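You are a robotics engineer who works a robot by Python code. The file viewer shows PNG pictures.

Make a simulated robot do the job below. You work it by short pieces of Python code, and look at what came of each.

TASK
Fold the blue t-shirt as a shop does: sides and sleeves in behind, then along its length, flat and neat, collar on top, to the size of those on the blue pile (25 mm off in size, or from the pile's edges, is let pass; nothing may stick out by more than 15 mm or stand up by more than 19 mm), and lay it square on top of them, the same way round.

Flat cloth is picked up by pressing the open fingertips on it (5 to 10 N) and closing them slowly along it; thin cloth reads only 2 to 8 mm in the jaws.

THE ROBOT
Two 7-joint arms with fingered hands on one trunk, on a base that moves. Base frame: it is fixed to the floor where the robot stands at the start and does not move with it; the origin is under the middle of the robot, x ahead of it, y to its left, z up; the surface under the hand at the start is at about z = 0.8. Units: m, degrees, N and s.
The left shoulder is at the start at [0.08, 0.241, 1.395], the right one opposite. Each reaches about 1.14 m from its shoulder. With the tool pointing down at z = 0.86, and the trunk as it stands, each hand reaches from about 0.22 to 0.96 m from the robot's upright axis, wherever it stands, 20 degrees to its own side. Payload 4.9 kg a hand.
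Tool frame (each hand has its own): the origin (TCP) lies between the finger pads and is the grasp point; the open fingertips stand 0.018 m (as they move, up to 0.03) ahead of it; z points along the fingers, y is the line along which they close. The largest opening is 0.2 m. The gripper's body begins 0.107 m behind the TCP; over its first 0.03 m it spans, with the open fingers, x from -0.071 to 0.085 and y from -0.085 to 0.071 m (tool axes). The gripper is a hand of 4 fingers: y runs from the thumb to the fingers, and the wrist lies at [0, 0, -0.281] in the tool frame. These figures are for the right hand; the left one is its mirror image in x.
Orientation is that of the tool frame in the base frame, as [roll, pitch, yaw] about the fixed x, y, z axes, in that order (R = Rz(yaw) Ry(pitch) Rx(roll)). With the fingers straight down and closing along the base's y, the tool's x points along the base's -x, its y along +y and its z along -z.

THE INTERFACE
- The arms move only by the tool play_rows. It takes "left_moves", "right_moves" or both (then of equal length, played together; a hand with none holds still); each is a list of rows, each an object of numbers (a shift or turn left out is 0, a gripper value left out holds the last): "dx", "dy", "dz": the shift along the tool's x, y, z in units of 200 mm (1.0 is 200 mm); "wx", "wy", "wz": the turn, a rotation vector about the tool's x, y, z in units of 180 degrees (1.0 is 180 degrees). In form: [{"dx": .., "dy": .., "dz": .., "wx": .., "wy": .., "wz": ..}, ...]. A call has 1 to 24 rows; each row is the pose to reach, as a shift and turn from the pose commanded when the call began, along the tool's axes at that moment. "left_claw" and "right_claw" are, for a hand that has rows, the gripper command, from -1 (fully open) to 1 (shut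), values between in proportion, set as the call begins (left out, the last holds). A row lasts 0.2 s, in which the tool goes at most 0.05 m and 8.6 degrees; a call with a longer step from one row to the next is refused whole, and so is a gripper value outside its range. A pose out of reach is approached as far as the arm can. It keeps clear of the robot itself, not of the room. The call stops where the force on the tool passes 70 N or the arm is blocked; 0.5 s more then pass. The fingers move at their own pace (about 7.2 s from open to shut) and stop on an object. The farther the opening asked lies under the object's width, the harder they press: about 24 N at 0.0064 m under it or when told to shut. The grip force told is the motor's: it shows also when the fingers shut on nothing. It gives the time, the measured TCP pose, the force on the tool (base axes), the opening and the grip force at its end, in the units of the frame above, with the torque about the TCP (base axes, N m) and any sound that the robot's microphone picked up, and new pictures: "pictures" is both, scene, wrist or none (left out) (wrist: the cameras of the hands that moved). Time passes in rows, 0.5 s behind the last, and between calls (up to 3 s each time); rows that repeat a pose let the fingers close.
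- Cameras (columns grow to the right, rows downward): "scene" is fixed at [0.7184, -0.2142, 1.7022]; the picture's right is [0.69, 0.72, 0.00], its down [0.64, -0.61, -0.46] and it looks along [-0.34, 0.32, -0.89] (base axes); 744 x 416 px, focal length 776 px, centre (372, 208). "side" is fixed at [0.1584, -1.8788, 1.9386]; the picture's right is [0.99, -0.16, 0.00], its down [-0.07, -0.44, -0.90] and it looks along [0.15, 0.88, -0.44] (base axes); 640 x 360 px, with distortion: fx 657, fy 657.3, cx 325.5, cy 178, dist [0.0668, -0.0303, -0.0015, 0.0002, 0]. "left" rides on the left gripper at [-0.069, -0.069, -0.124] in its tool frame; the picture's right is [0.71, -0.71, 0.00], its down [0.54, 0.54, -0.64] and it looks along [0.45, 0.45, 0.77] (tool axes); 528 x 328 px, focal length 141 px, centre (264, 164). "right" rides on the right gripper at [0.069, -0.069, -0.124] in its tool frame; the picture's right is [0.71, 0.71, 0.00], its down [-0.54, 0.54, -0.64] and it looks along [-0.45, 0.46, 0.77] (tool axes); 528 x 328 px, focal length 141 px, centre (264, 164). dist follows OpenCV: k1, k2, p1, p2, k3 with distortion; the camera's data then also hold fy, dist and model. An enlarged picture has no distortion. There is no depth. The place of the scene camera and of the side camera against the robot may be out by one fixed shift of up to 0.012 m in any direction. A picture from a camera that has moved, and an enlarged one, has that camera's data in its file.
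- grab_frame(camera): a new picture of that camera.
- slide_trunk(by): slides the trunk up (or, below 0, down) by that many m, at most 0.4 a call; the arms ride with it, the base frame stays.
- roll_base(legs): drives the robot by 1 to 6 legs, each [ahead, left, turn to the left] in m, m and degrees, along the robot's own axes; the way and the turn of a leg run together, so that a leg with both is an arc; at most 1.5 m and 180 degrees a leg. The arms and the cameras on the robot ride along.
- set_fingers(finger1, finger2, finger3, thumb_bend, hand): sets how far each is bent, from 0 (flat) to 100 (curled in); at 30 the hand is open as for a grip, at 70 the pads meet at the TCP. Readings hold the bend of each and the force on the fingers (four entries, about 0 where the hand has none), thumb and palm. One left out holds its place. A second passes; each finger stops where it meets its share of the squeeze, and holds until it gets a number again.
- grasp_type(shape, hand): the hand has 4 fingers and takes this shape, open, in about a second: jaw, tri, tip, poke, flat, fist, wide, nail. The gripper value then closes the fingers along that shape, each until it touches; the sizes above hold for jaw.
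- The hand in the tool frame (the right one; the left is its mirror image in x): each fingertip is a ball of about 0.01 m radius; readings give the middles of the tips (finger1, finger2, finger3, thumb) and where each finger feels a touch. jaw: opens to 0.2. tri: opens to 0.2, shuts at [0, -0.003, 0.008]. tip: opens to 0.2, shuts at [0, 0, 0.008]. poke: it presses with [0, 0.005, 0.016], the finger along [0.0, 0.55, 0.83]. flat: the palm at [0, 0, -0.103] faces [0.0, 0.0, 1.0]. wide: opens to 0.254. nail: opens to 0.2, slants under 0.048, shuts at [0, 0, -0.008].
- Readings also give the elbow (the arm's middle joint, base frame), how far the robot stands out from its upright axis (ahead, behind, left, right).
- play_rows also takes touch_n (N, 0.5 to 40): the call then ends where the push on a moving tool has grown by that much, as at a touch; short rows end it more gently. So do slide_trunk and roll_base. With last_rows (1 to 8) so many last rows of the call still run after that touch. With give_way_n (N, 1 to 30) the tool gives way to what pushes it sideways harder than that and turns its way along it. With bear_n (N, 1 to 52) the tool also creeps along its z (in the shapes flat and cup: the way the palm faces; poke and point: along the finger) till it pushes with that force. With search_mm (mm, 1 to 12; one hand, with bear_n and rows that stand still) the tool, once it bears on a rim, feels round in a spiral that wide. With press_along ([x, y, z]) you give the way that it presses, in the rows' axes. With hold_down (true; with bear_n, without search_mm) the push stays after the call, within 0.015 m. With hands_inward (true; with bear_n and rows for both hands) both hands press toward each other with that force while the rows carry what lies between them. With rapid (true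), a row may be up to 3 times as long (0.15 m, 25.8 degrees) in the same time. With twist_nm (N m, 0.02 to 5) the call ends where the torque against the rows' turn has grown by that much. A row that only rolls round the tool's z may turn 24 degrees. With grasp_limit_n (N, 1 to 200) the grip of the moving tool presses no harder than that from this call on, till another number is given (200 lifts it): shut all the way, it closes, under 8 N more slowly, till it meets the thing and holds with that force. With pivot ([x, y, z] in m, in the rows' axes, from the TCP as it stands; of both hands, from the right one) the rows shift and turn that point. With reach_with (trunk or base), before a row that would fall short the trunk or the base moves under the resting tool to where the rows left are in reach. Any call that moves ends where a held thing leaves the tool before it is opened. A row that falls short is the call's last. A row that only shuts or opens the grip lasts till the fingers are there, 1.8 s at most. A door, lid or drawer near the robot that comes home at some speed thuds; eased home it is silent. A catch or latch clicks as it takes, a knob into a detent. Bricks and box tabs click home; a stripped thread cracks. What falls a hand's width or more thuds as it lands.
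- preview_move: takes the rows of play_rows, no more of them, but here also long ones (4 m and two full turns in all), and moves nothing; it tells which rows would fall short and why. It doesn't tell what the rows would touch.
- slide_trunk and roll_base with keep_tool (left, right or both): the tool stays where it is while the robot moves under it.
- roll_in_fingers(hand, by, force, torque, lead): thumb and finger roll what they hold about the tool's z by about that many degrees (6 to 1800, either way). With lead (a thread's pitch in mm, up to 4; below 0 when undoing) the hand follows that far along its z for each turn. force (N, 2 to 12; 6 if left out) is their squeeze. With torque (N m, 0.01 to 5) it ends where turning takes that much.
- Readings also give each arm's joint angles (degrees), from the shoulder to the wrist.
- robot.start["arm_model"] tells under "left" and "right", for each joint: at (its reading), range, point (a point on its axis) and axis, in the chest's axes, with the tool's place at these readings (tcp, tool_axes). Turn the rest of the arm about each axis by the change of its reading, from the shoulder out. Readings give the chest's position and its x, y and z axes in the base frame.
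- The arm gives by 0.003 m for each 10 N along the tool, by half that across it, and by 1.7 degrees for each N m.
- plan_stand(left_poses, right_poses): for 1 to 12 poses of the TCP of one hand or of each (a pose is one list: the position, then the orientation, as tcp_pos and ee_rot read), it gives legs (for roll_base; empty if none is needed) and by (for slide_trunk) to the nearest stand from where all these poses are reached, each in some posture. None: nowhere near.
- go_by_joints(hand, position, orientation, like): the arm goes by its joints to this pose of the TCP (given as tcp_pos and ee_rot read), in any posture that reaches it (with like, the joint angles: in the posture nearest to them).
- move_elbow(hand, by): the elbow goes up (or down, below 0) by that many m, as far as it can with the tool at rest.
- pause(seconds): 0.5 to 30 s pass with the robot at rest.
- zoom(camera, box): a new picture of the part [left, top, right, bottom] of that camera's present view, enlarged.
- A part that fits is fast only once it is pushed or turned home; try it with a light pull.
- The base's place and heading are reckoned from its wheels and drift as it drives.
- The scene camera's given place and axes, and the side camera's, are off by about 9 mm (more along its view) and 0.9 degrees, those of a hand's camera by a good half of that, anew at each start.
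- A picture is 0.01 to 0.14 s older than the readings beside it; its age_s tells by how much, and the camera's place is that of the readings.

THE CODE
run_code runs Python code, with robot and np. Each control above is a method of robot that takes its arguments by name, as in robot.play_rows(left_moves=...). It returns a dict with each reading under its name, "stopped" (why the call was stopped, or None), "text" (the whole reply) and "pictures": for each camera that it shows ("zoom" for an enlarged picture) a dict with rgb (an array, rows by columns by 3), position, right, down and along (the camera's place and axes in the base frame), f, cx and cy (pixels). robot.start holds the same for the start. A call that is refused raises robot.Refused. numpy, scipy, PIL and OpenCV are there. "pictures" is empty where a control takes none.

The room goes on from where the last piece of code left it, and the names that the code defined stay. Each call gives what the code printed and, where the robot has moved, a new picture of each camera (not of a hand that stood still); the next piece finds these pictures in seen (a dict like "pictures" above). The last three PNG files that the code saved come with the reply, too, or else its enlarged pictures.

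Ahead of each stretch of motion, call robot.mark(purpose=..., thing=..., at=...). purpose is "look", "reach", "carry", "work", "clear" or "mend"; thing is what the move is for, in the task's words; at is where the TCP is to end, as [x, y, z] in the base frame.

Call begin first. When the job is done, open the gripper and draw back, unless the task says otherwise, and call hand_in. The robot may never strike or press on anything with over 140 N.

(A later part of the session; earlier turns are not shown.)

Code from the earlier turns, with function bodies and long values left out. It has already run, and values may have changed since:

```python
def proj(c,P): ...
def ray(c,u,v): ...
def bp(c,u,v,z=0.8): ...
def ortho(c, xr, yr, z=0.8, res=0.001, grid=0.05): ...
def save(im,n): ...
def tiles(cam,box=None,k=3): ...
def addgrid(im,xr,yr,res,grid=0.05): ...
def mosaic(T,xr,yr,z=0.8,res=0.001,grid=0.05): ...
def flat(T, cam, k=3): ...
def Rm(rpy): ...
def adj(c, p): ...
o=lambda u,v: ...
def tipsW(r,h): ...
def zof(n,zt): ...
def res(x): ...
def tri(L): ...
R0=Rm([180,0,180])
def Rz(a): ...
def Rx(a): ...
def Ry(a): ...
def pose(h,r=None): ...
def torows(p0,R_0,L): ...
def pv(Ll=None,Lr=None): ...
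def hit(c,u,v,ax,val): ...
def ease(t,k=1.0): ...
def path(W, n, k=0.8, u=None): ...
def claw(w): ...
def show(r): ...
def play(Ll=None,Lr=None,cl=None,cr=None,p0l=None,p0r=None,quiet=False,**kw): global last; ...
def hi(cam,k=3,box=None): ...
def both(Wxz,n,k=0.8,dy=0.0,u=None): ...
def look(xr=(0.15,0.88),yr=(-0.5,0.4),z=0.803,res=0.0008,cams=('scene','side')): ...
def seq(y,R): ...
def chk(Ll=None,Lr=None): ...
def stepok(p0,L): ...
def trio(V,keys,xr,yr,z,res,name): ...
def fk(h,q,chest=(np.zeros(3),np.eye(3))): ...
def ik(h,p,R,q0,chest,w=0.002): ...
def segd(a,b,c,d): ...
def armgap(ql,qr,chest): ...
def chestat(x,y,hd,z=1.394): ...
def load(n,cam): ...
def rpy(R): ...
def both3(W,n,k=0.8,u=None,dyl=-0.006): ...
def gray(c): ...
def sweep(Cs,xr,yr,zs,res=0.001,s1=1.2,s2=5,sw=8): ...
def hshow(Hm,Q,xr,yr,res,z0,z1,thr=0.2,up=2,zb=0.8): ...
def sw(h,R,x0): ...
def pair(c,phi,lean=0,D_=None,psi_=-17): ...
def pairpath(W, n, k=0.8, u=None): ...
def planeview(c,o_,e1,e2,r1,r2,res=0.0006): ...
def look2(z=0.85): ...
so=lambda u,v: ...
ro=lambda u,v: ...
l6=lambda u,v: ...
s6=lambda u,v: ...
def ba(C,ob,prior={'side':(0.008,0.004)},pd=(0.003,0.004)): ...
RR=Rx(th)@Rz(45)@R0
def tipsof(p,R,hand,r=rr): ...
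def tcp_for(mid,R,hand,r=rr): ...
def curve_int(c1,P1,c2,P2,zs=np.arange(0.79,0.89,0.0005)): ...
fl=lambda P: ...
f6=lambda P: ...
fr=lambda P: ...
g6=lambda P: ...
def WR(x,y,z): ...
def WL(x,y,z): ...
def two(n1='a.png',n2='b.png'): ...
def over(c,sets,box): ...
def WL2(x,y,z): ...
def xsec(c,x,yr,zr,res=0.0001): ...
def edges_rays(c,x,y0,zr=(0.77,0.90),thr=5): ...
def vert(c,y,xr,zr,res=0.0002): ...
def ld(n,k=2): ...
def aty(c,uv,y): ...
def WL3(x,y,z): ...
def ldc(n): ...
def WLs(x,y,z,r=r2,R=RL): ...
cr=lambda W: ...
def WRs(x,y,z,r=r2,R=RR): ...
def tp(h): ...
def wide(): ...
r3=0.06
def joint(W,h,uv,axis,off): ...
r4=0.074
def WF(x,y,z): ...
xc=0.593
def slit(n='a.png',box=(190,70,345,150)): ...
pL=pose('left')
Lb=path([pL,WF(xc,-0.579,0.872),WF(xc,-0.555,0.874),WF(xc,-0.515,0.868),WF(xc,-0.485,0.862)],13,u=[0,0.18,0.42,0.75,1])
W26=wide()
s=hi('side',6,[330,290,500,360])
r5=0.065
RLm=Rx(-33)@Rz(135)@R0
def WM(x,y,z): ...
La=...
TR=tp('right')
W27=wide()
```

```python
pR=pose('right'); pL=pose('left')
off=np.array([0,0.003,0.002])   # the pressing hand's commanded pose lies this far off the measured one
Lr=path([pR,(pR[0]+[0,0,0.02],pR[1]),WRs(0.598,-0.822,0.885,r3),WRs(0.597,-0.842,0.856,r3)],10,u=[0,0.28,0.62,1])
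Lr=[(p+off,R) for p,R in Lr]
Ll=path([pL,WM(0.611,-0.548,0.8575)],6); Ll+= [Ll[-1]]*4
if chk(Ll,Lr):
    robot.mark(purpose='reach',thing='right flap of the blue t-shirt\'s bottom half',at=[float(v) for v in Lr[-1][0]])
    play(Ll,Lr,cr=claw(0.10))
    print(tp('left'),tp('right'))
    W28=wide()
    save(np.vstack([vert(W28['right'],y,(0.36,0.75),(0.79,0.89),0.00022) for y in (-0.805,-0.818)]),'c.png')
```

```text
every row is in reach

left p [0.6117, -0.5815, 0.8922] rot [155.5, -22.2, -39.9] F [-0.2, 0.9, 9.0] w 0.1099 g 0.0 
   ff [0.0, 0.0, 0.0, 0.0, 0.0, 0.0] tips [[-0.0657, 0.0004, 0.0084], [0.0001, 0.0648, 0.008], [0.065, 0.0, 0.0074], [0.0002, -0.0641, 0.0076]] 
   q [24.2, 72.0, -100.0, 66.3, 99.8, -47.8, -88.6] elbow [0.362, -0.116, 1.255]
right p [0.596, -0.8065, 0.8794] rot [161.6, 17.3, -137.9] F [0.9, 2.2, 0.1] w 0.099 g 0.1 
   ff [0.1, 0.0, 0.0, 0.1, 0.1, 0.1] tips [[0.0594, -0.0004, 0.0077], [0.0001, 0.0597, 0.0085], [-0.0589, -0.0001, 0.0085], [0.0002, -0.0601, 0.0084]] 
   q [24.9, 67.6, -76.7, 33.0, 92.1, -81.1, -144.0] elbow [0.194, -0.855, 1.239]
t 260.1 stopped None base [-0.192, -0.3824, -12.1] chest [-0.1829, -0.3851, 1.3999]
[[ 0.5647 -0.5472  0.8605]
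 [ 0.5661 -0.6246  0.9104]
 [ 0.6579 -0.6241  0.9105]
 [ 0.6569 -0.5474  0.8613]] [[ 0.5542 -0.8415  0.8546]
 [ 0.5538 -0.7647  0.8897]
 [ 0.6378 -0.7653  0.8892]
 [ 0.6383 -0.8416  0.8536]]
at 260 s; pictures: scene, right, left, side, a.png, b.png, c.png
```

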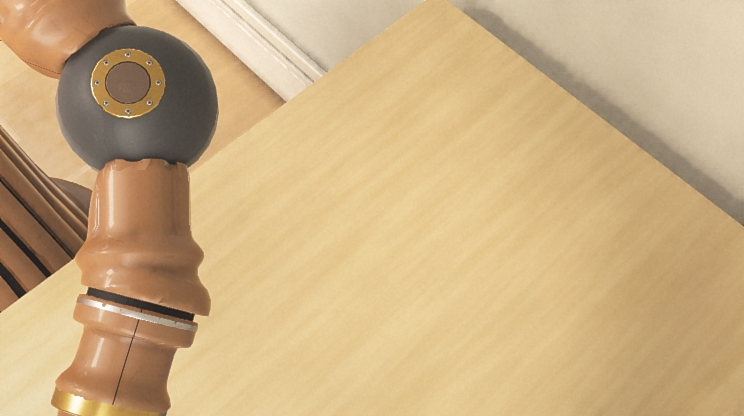

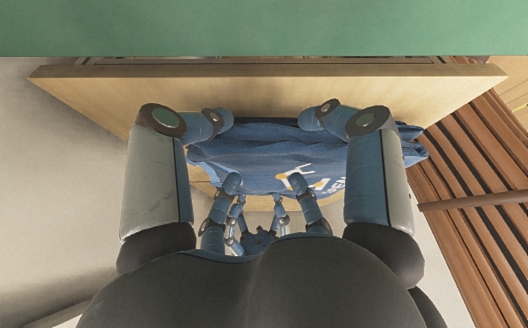

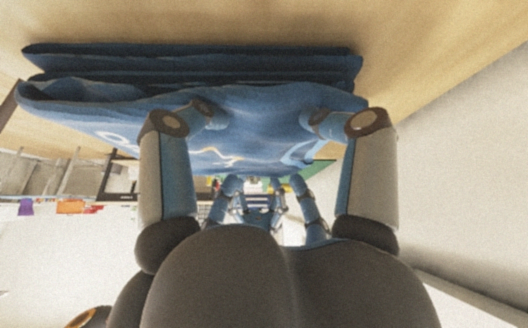

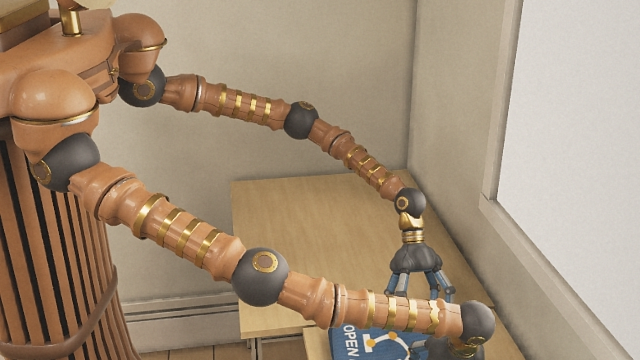

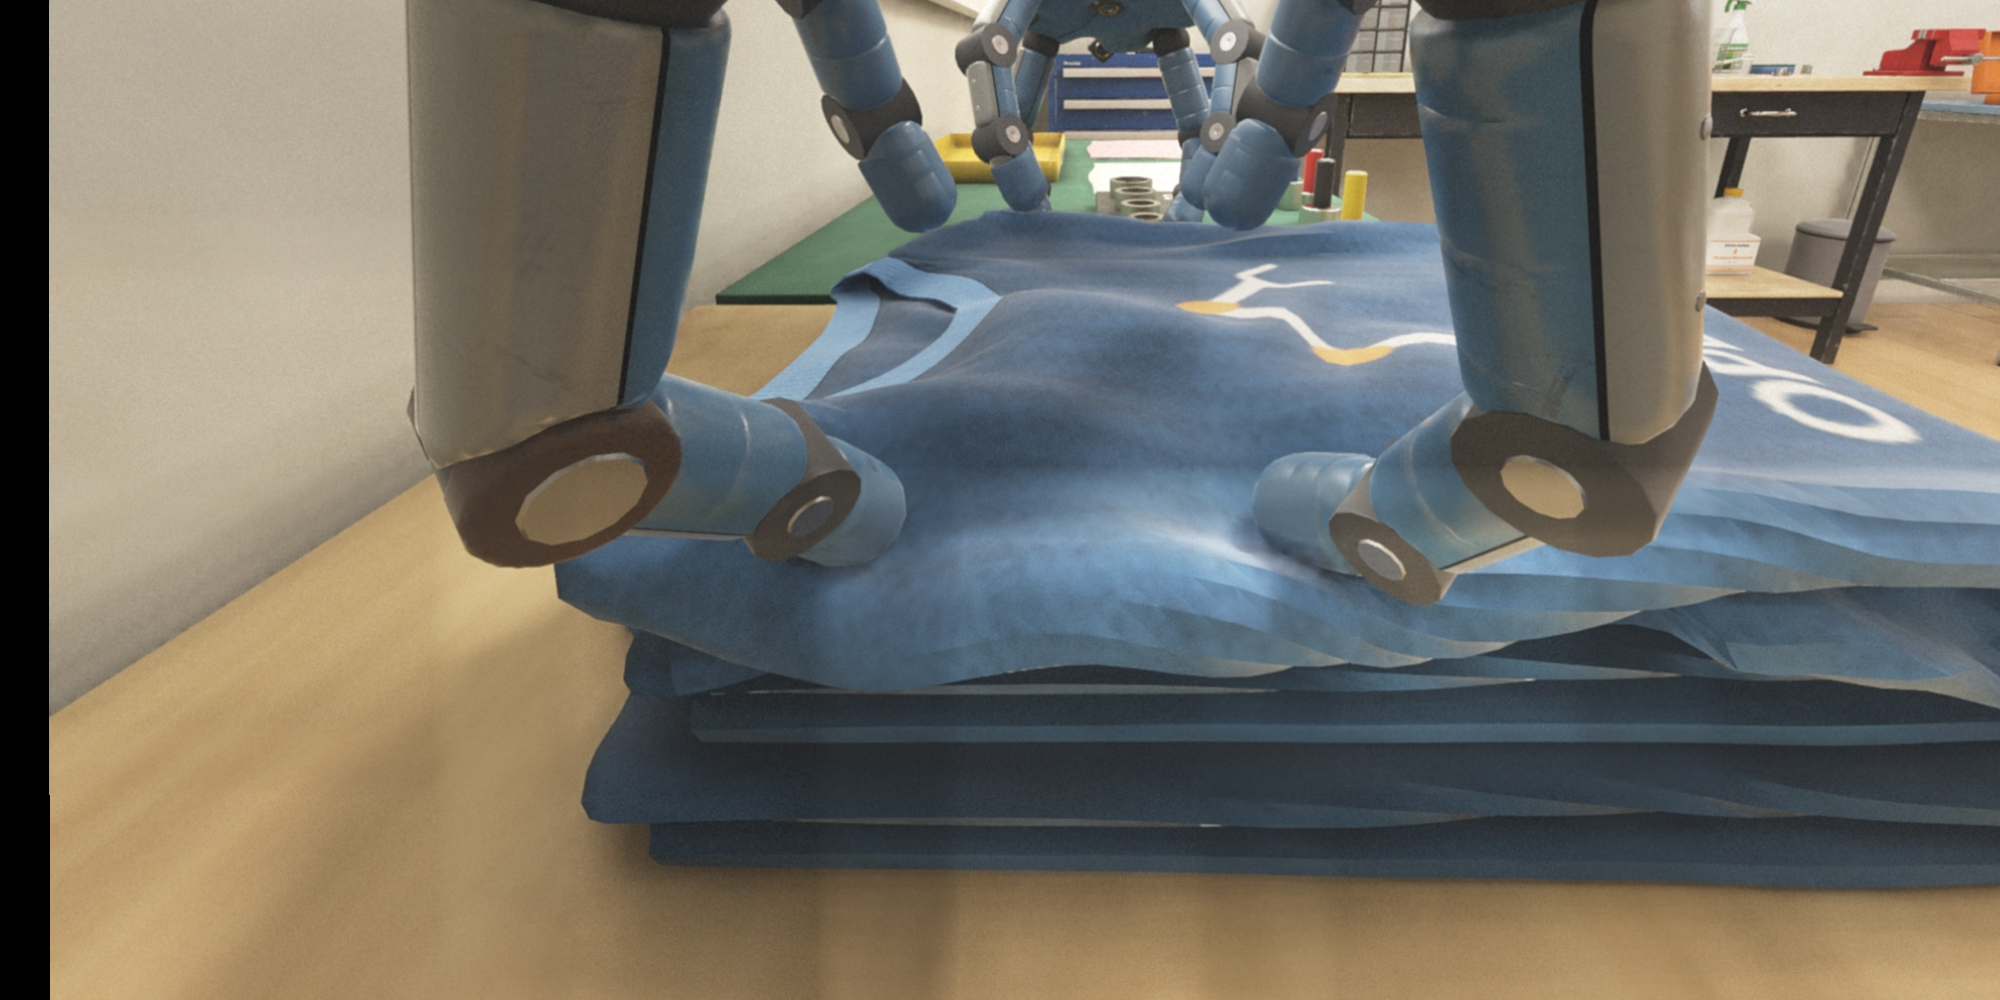

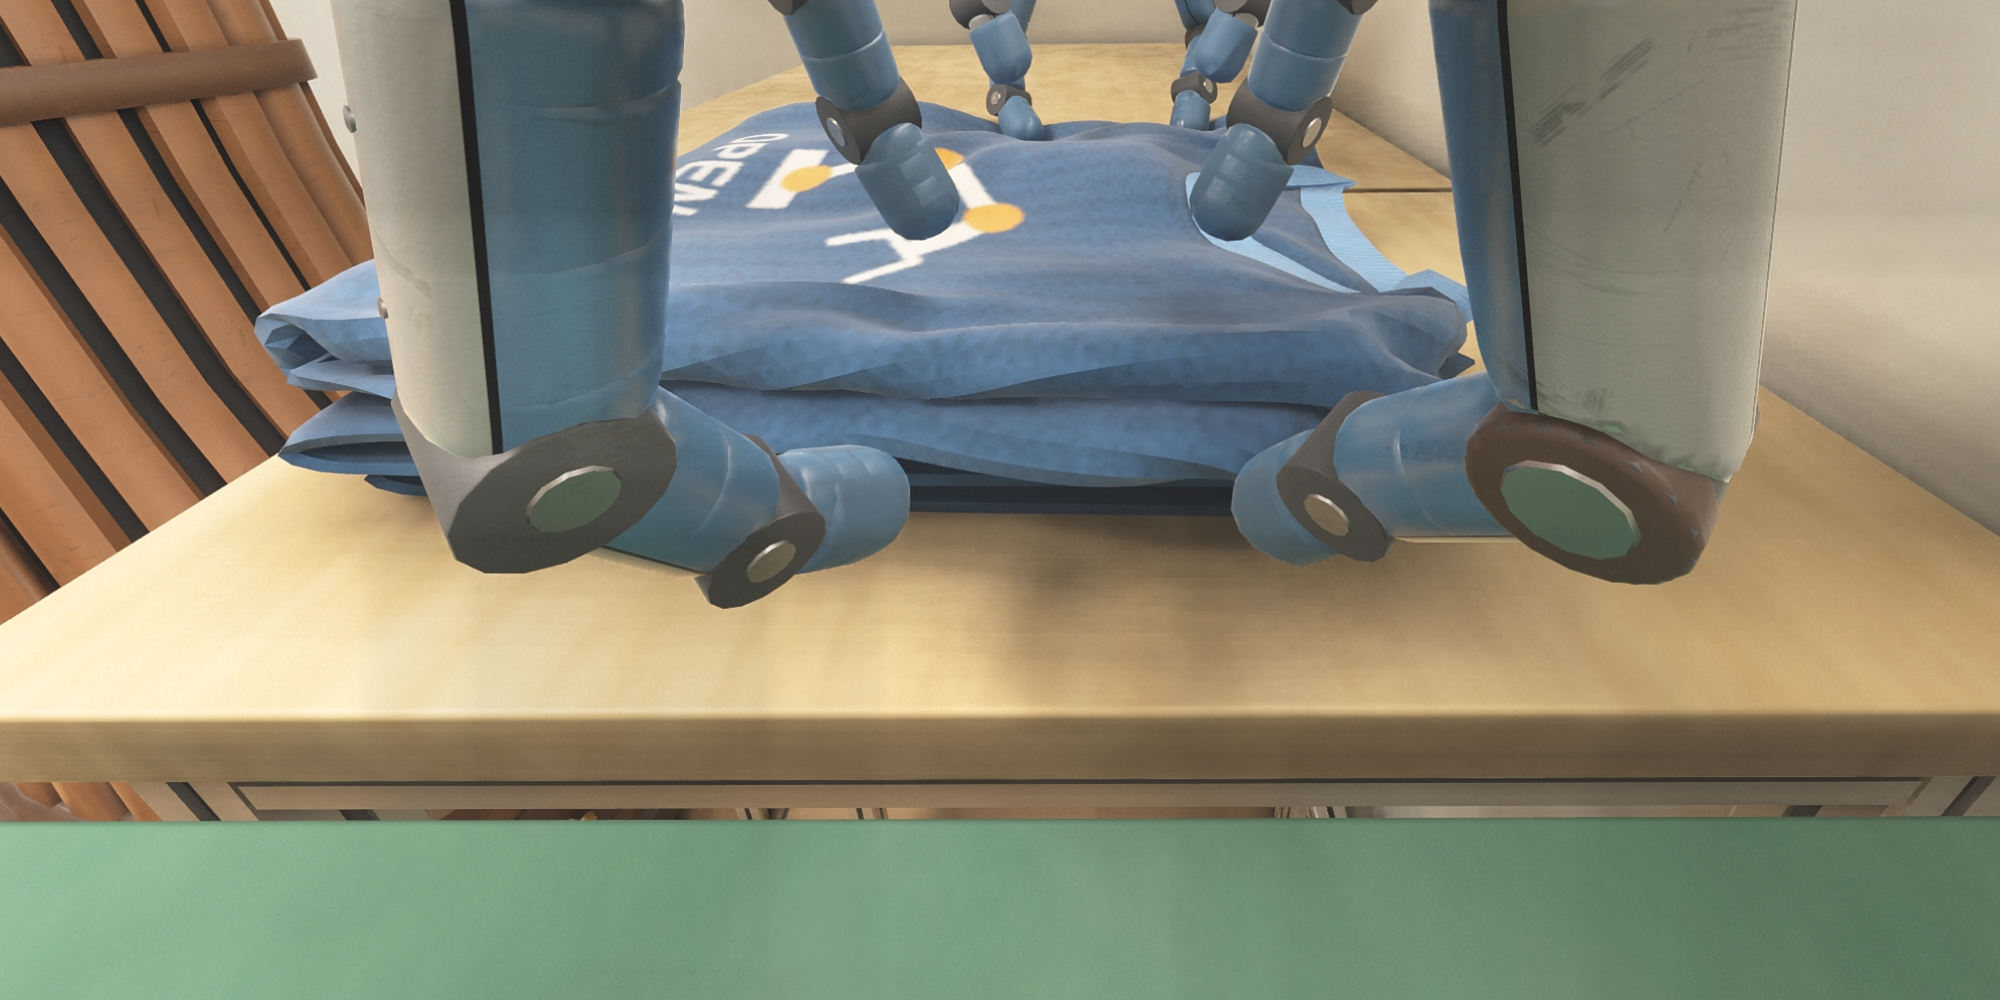

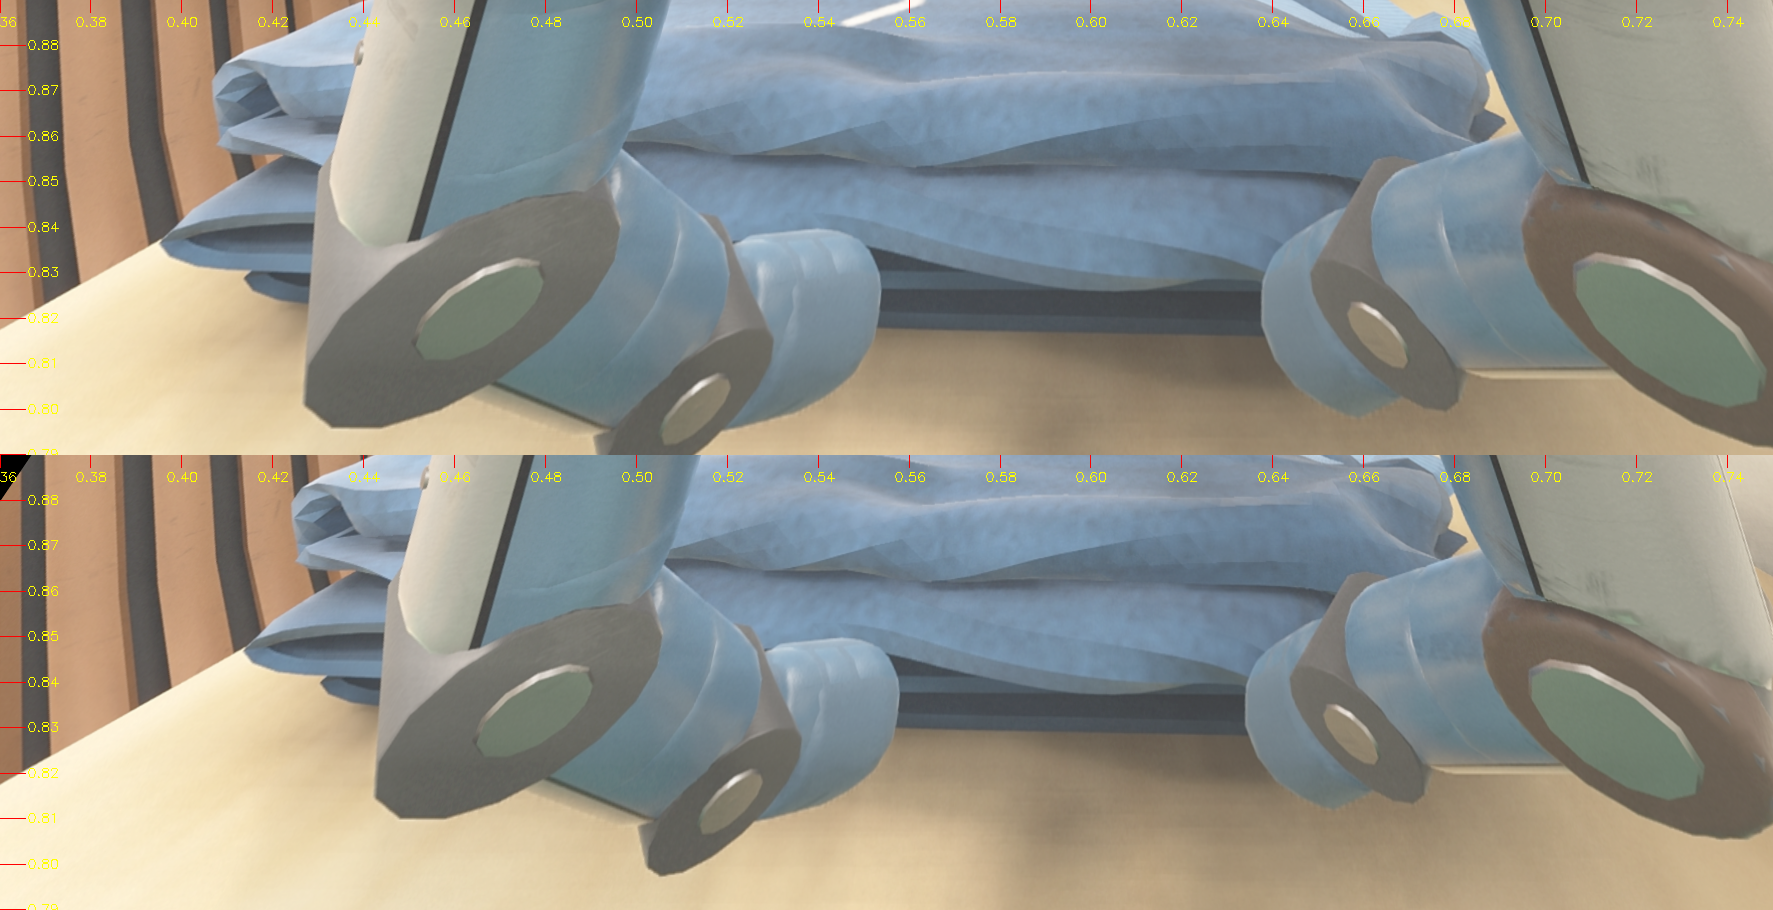

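```python
xr=0.602
Lr=path([pose('right'),WRs(xr,-0.824,0.848,r3),WRs(xr,-0.812,0.850,r3),WRs(xr,-0.802,0.854,r3),WRs(xr,-0.783,0.855,r3)],12,u=[0,0.3,0.5,0.7,1])
robot.mark(purpose='work',thing='right flap of the blue t-shirt\'s bottom half, stroke it in',at=[float(v) for v in Lr[-1][0]])
play(None,Lr)
print(tp('left'),tp('right'))
W29=wide()
save(np.hstack([ortho(W29['right'],(0.36,0.72),(-0.84,-0.72),z=z,res=0.0004,grid=0.02) for z in (0.835,0.845,0.86)]),'a.png')
```

```text
left p [0.6117, -0.5815, 0.8923] rot [155.4, -22.2, -39.8] F [-0.1, 0.8, 9.5] w 0.1102 g 0.1 
   ff [0.1, 0.1, 0.1, 0.1, 0.0, 0.1] tips [[-0.0657, 0.0004, 0.0084], [0.0001, 0.0648, 0.008], [0.065, 0.0, 0.0074], [0.0002, -0.0647, 0.0084]] 
   q [24.2, 72.0, -100.0, 66.2, 99.9, -47.8, -88.7] elbow [0.362, -0.117, 1.255]
right p [0.6019, -0.7474, 0.8812] rot [161.7, 17.3, -137.8] F [1.9, -0.5, 0.8] w 0.101 g 0.0 
   ff [0.0, 0.1, 0.0, 0.1, 0.0, 0.1] tips [[0.0602, 0.0005, 0.0083], [0.0001, 0.0597, 0.0085], [-0.0589, -0.0001, 0.0085], [0.0002, -0.0601, 0.0084]] 
   q [25.0, 67.0, -79.6, 41.1, 92.4, -78.5, -136.0] elbow [0.192, -0.854, 1.233]
t 263.0 stopped None base [-0.192, -0.3824, -12.1] chest [-0.183, -0.3851, 1.4]
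[[ 0.5647 -0.5473  0.8606]
 [ 0.5662 -0.6246  0.9106]
 [ 0.6579 -0.624   0.9106]
 [ 0.6573 -0.5475  0.8604]] [[ 0.559  -0.7822  0.8559]
 [ 0.5596 -0.7056  0.8914]
 [ 0.6436 -0.7061  0.891 ]
 [ 0.6442 -0.7825  0.8555]]
at 263 s; pictures: scene, right, side, b.png, a.png
```

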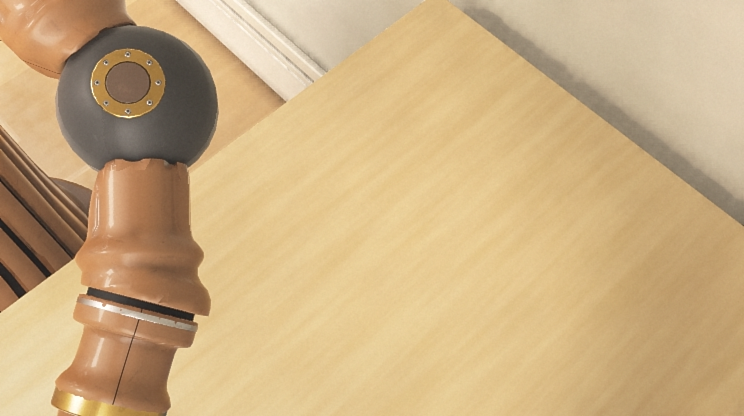

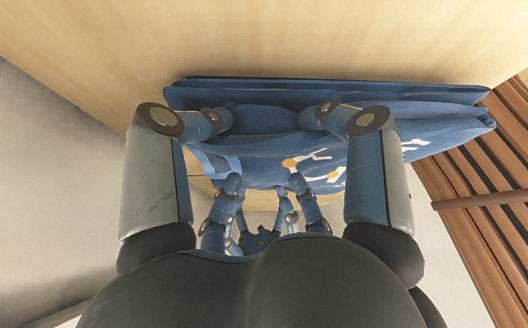

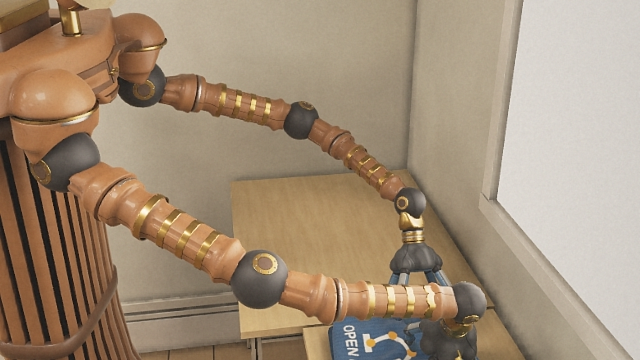

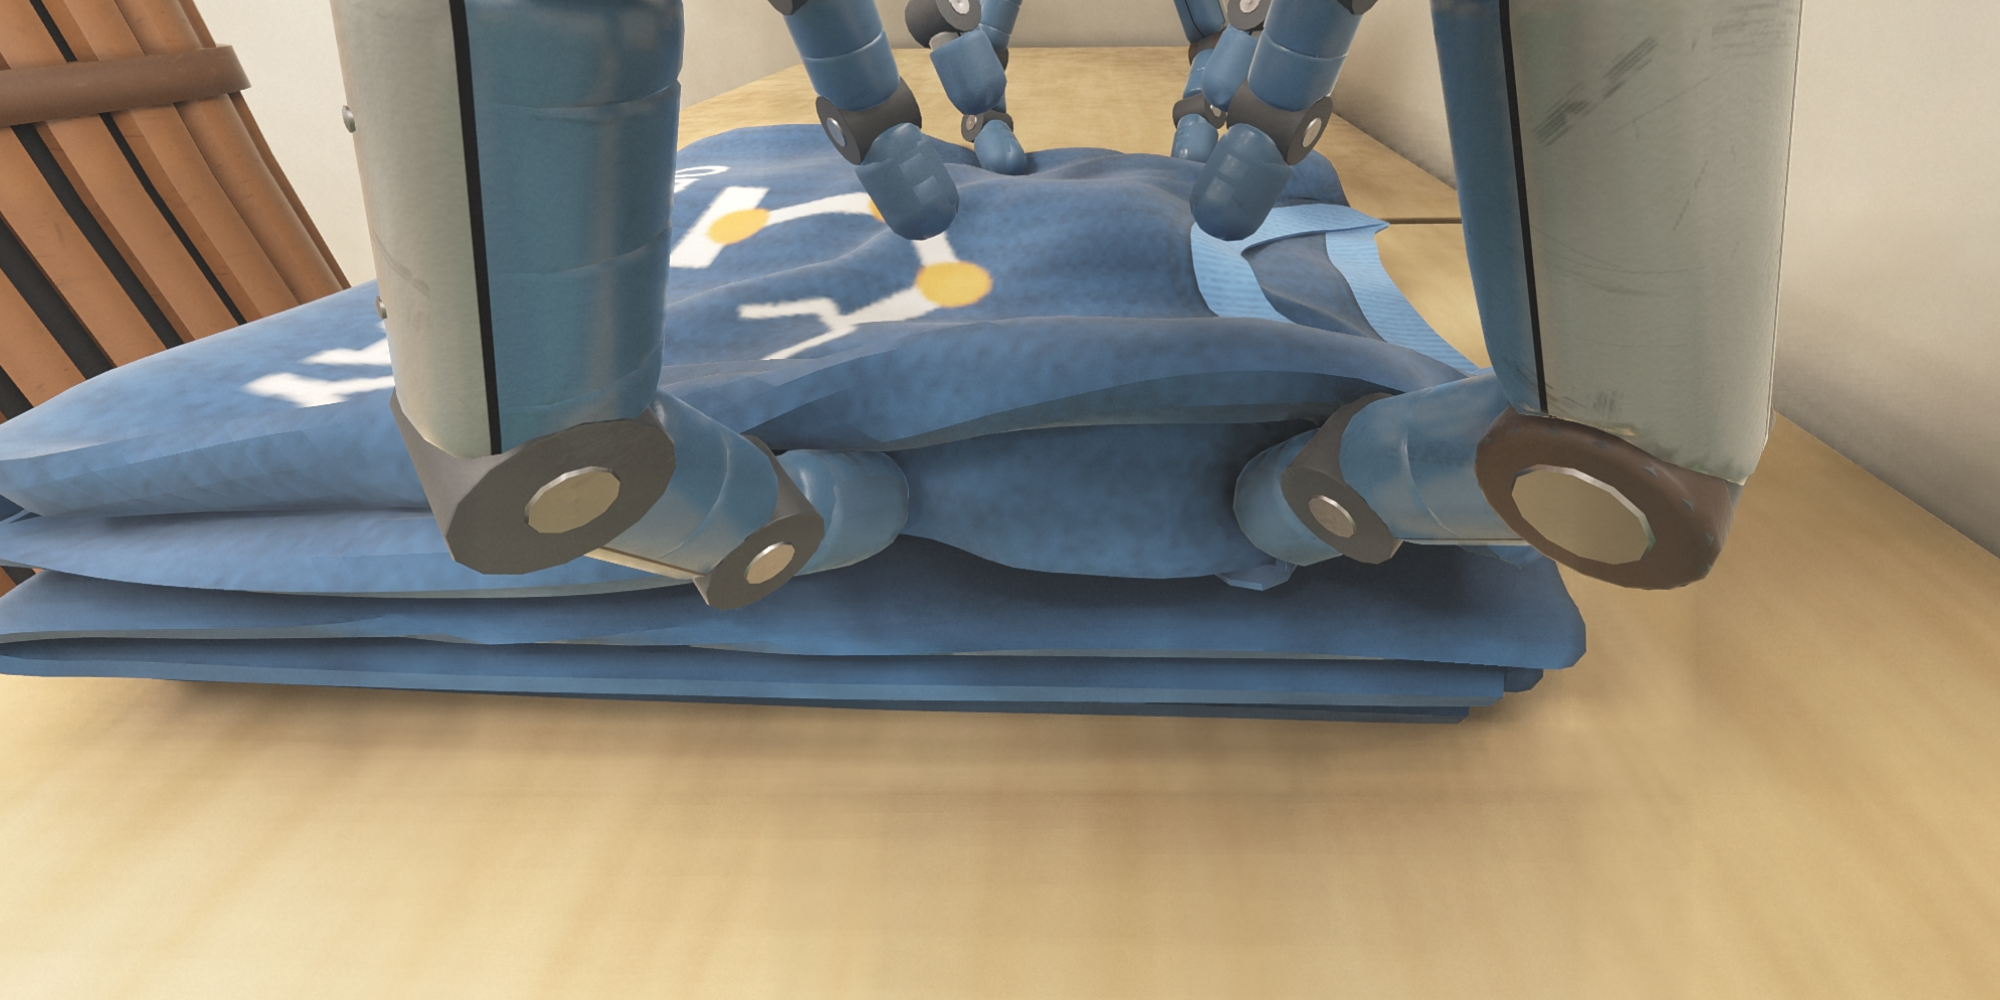

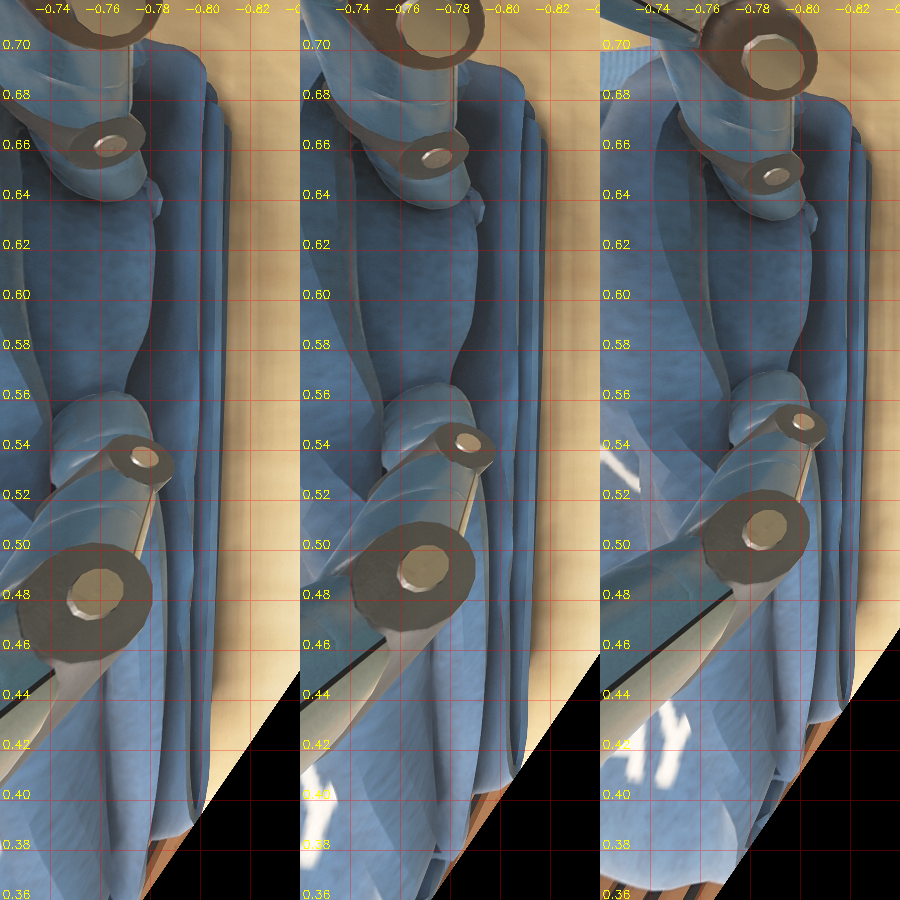

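```python
Lr=path([pose('right'),WRs(xr,-0.783,0.869,r3),WRs(xr,-0.772,0.876,r3),WRs(xr,-0.765,0.865,r3),WRs(xr,-0.761,0.853,r3),WRs(xr,-0.757,0.852,r3)],12,u=[0,0.2,0.42,0.62,0.85,1])
robot.mark(purpose='work',thing='right flap of the blue t-shirt\'s bottom half, lay it flat inward',at=[float(v) for v in Lr[-1][0]])
play(None,Lr)
print(tp('right'))
W30=wide(); save(np.ascontiguousarray(W30['right']['rgb'][100:1100,400:2400][::-1,::-1]),'c.png')
pR=pose('right')
Lr=path([pR,(pR[0]+[0,-0.002,0.017],pR[1]),(pR[0]+[0,-0.028,0.022],RR),(pR[0]+[0,-0.052,0.035],RR),(pR[0]+[0,-0.045,0.06],RR)],12,u=[0,0.22,0.5,0.77,1])
robot.mark(purpose='clear',thing='right flap of the blue t-shirt\'s bottom half',at=[float(v) for v in Lr[-1][0]])
play(None,Lr)
print(tp('right'))
W31=wide()
save(np.hstack([ortho(W31['right'],(0.36,0.72),(-0.84,-0.68),z=z,res=0.0004,grid=0.02) for z in (0.845,0.87,0.885)]),'a.png')
```

```text
left p [0.6115, -0.5814, 0.8925] rot [155.5, -22.3, -39.9] F [0.4, 1.3, 9.1] w 0.1096 g 0.1 
   ff [0.0, 0.0, 0.1, 0.0, 0.0, 0.0] tips [[-0.0657, 0.0004, 0.0084], [0.0001, 0.0648, 0.008], [0.065, 0.0, 0.0074], [0.0, -0.0644, 0.0092]] 
   q [24.1, 72.0, -100.0, 66.0, 99.9, -47.8, -88.8] elbow [0.362, -0.117, 1.255]
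right p [0.6022, -0.7253, 0.8807] rot [162.3, 16.7, -137.8] F [-1.6, -6.5, 9.0] w 0.1003 g 0.1 
   ff [0.1, 0.1, 0.0, 0.0, 0.0, 0.0] tips [[0.0602, 0.0005, 0.0083], [0.0001, 0.0597, 0.0085], [-0.0589, -0.0001, 0.0085], [-0.0007, -0.0591, 0.0077]] 
   q [24.4, 66.4, -79.1, 43.7, 90.3, -78.1, -132.7] elbow [0.192, -0.849, 1.228]
t 265.8 stopped None base [-0.192, -0.3824, -12.2] chest [-0.1843, -0.385, 1.4]
[[ 0.5591 -0.7603  0.856 ]
 [ 0.56   -0.6833  0.8903]
 [ 0.6441 -0.684   0.8898]
 [ 0.6443 -0.7599  0.8567]]
left p [0.6118, -0.5815, 0.8924] rot [155.4, -22.2, -39.8] F [-1.0, 1.0, 9.1] w 0.1106 g 0.1 
   ff [0.1, 0.0, 0.0, 0.0, 0.0, 0.1] tips [[-0.0657, 0.0004, 0.0084], [0.0001, 0.0648, 0.008], [0.065, 0.0, 0.0074], [0.0003, -0.0649, 0.0083]] 
   q [24.1, 72.6, -100.8, 66.2, 100.8, -47.2, -88.8] elbow [0.363, -0.117, 1.259]
right p [0.6013, -0.7679, 0.9365] rot [161.2, 17.9, -138.0] F [0.0, 0.2, 1.0] w 0.099 g 0.0 
   ff [0.0, 0.0, 0.1, 0.1, 0.0, 0.0] tips [[0.059, -0.0006, 0.0095], [0.0001, 0.0597, 0.0085], [-0.0589, -0.0001, 0.0085], [0.0002, -0.06, 0.0092]] 
   q [28.2, 69.5, -77.5, 45.6, 92.6, -82.8, -134.0] elbow [0.184, -0.879, 1.252]
t 268.6 stopped None base [-0.192, -0.3824, -12.1] chest [-0.183, -0.3852, 1.3995]
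[[ 0.56   -0.8017  0.9096]
 [ 0.559  -0.7262  0.9471]
 [ 0.643  -0.7268  0.9469]
 [ 0.6436 -0.8023  0.9098]]
at 269 s; pictures: scene, right, side, c.png, b.png, a.png
```

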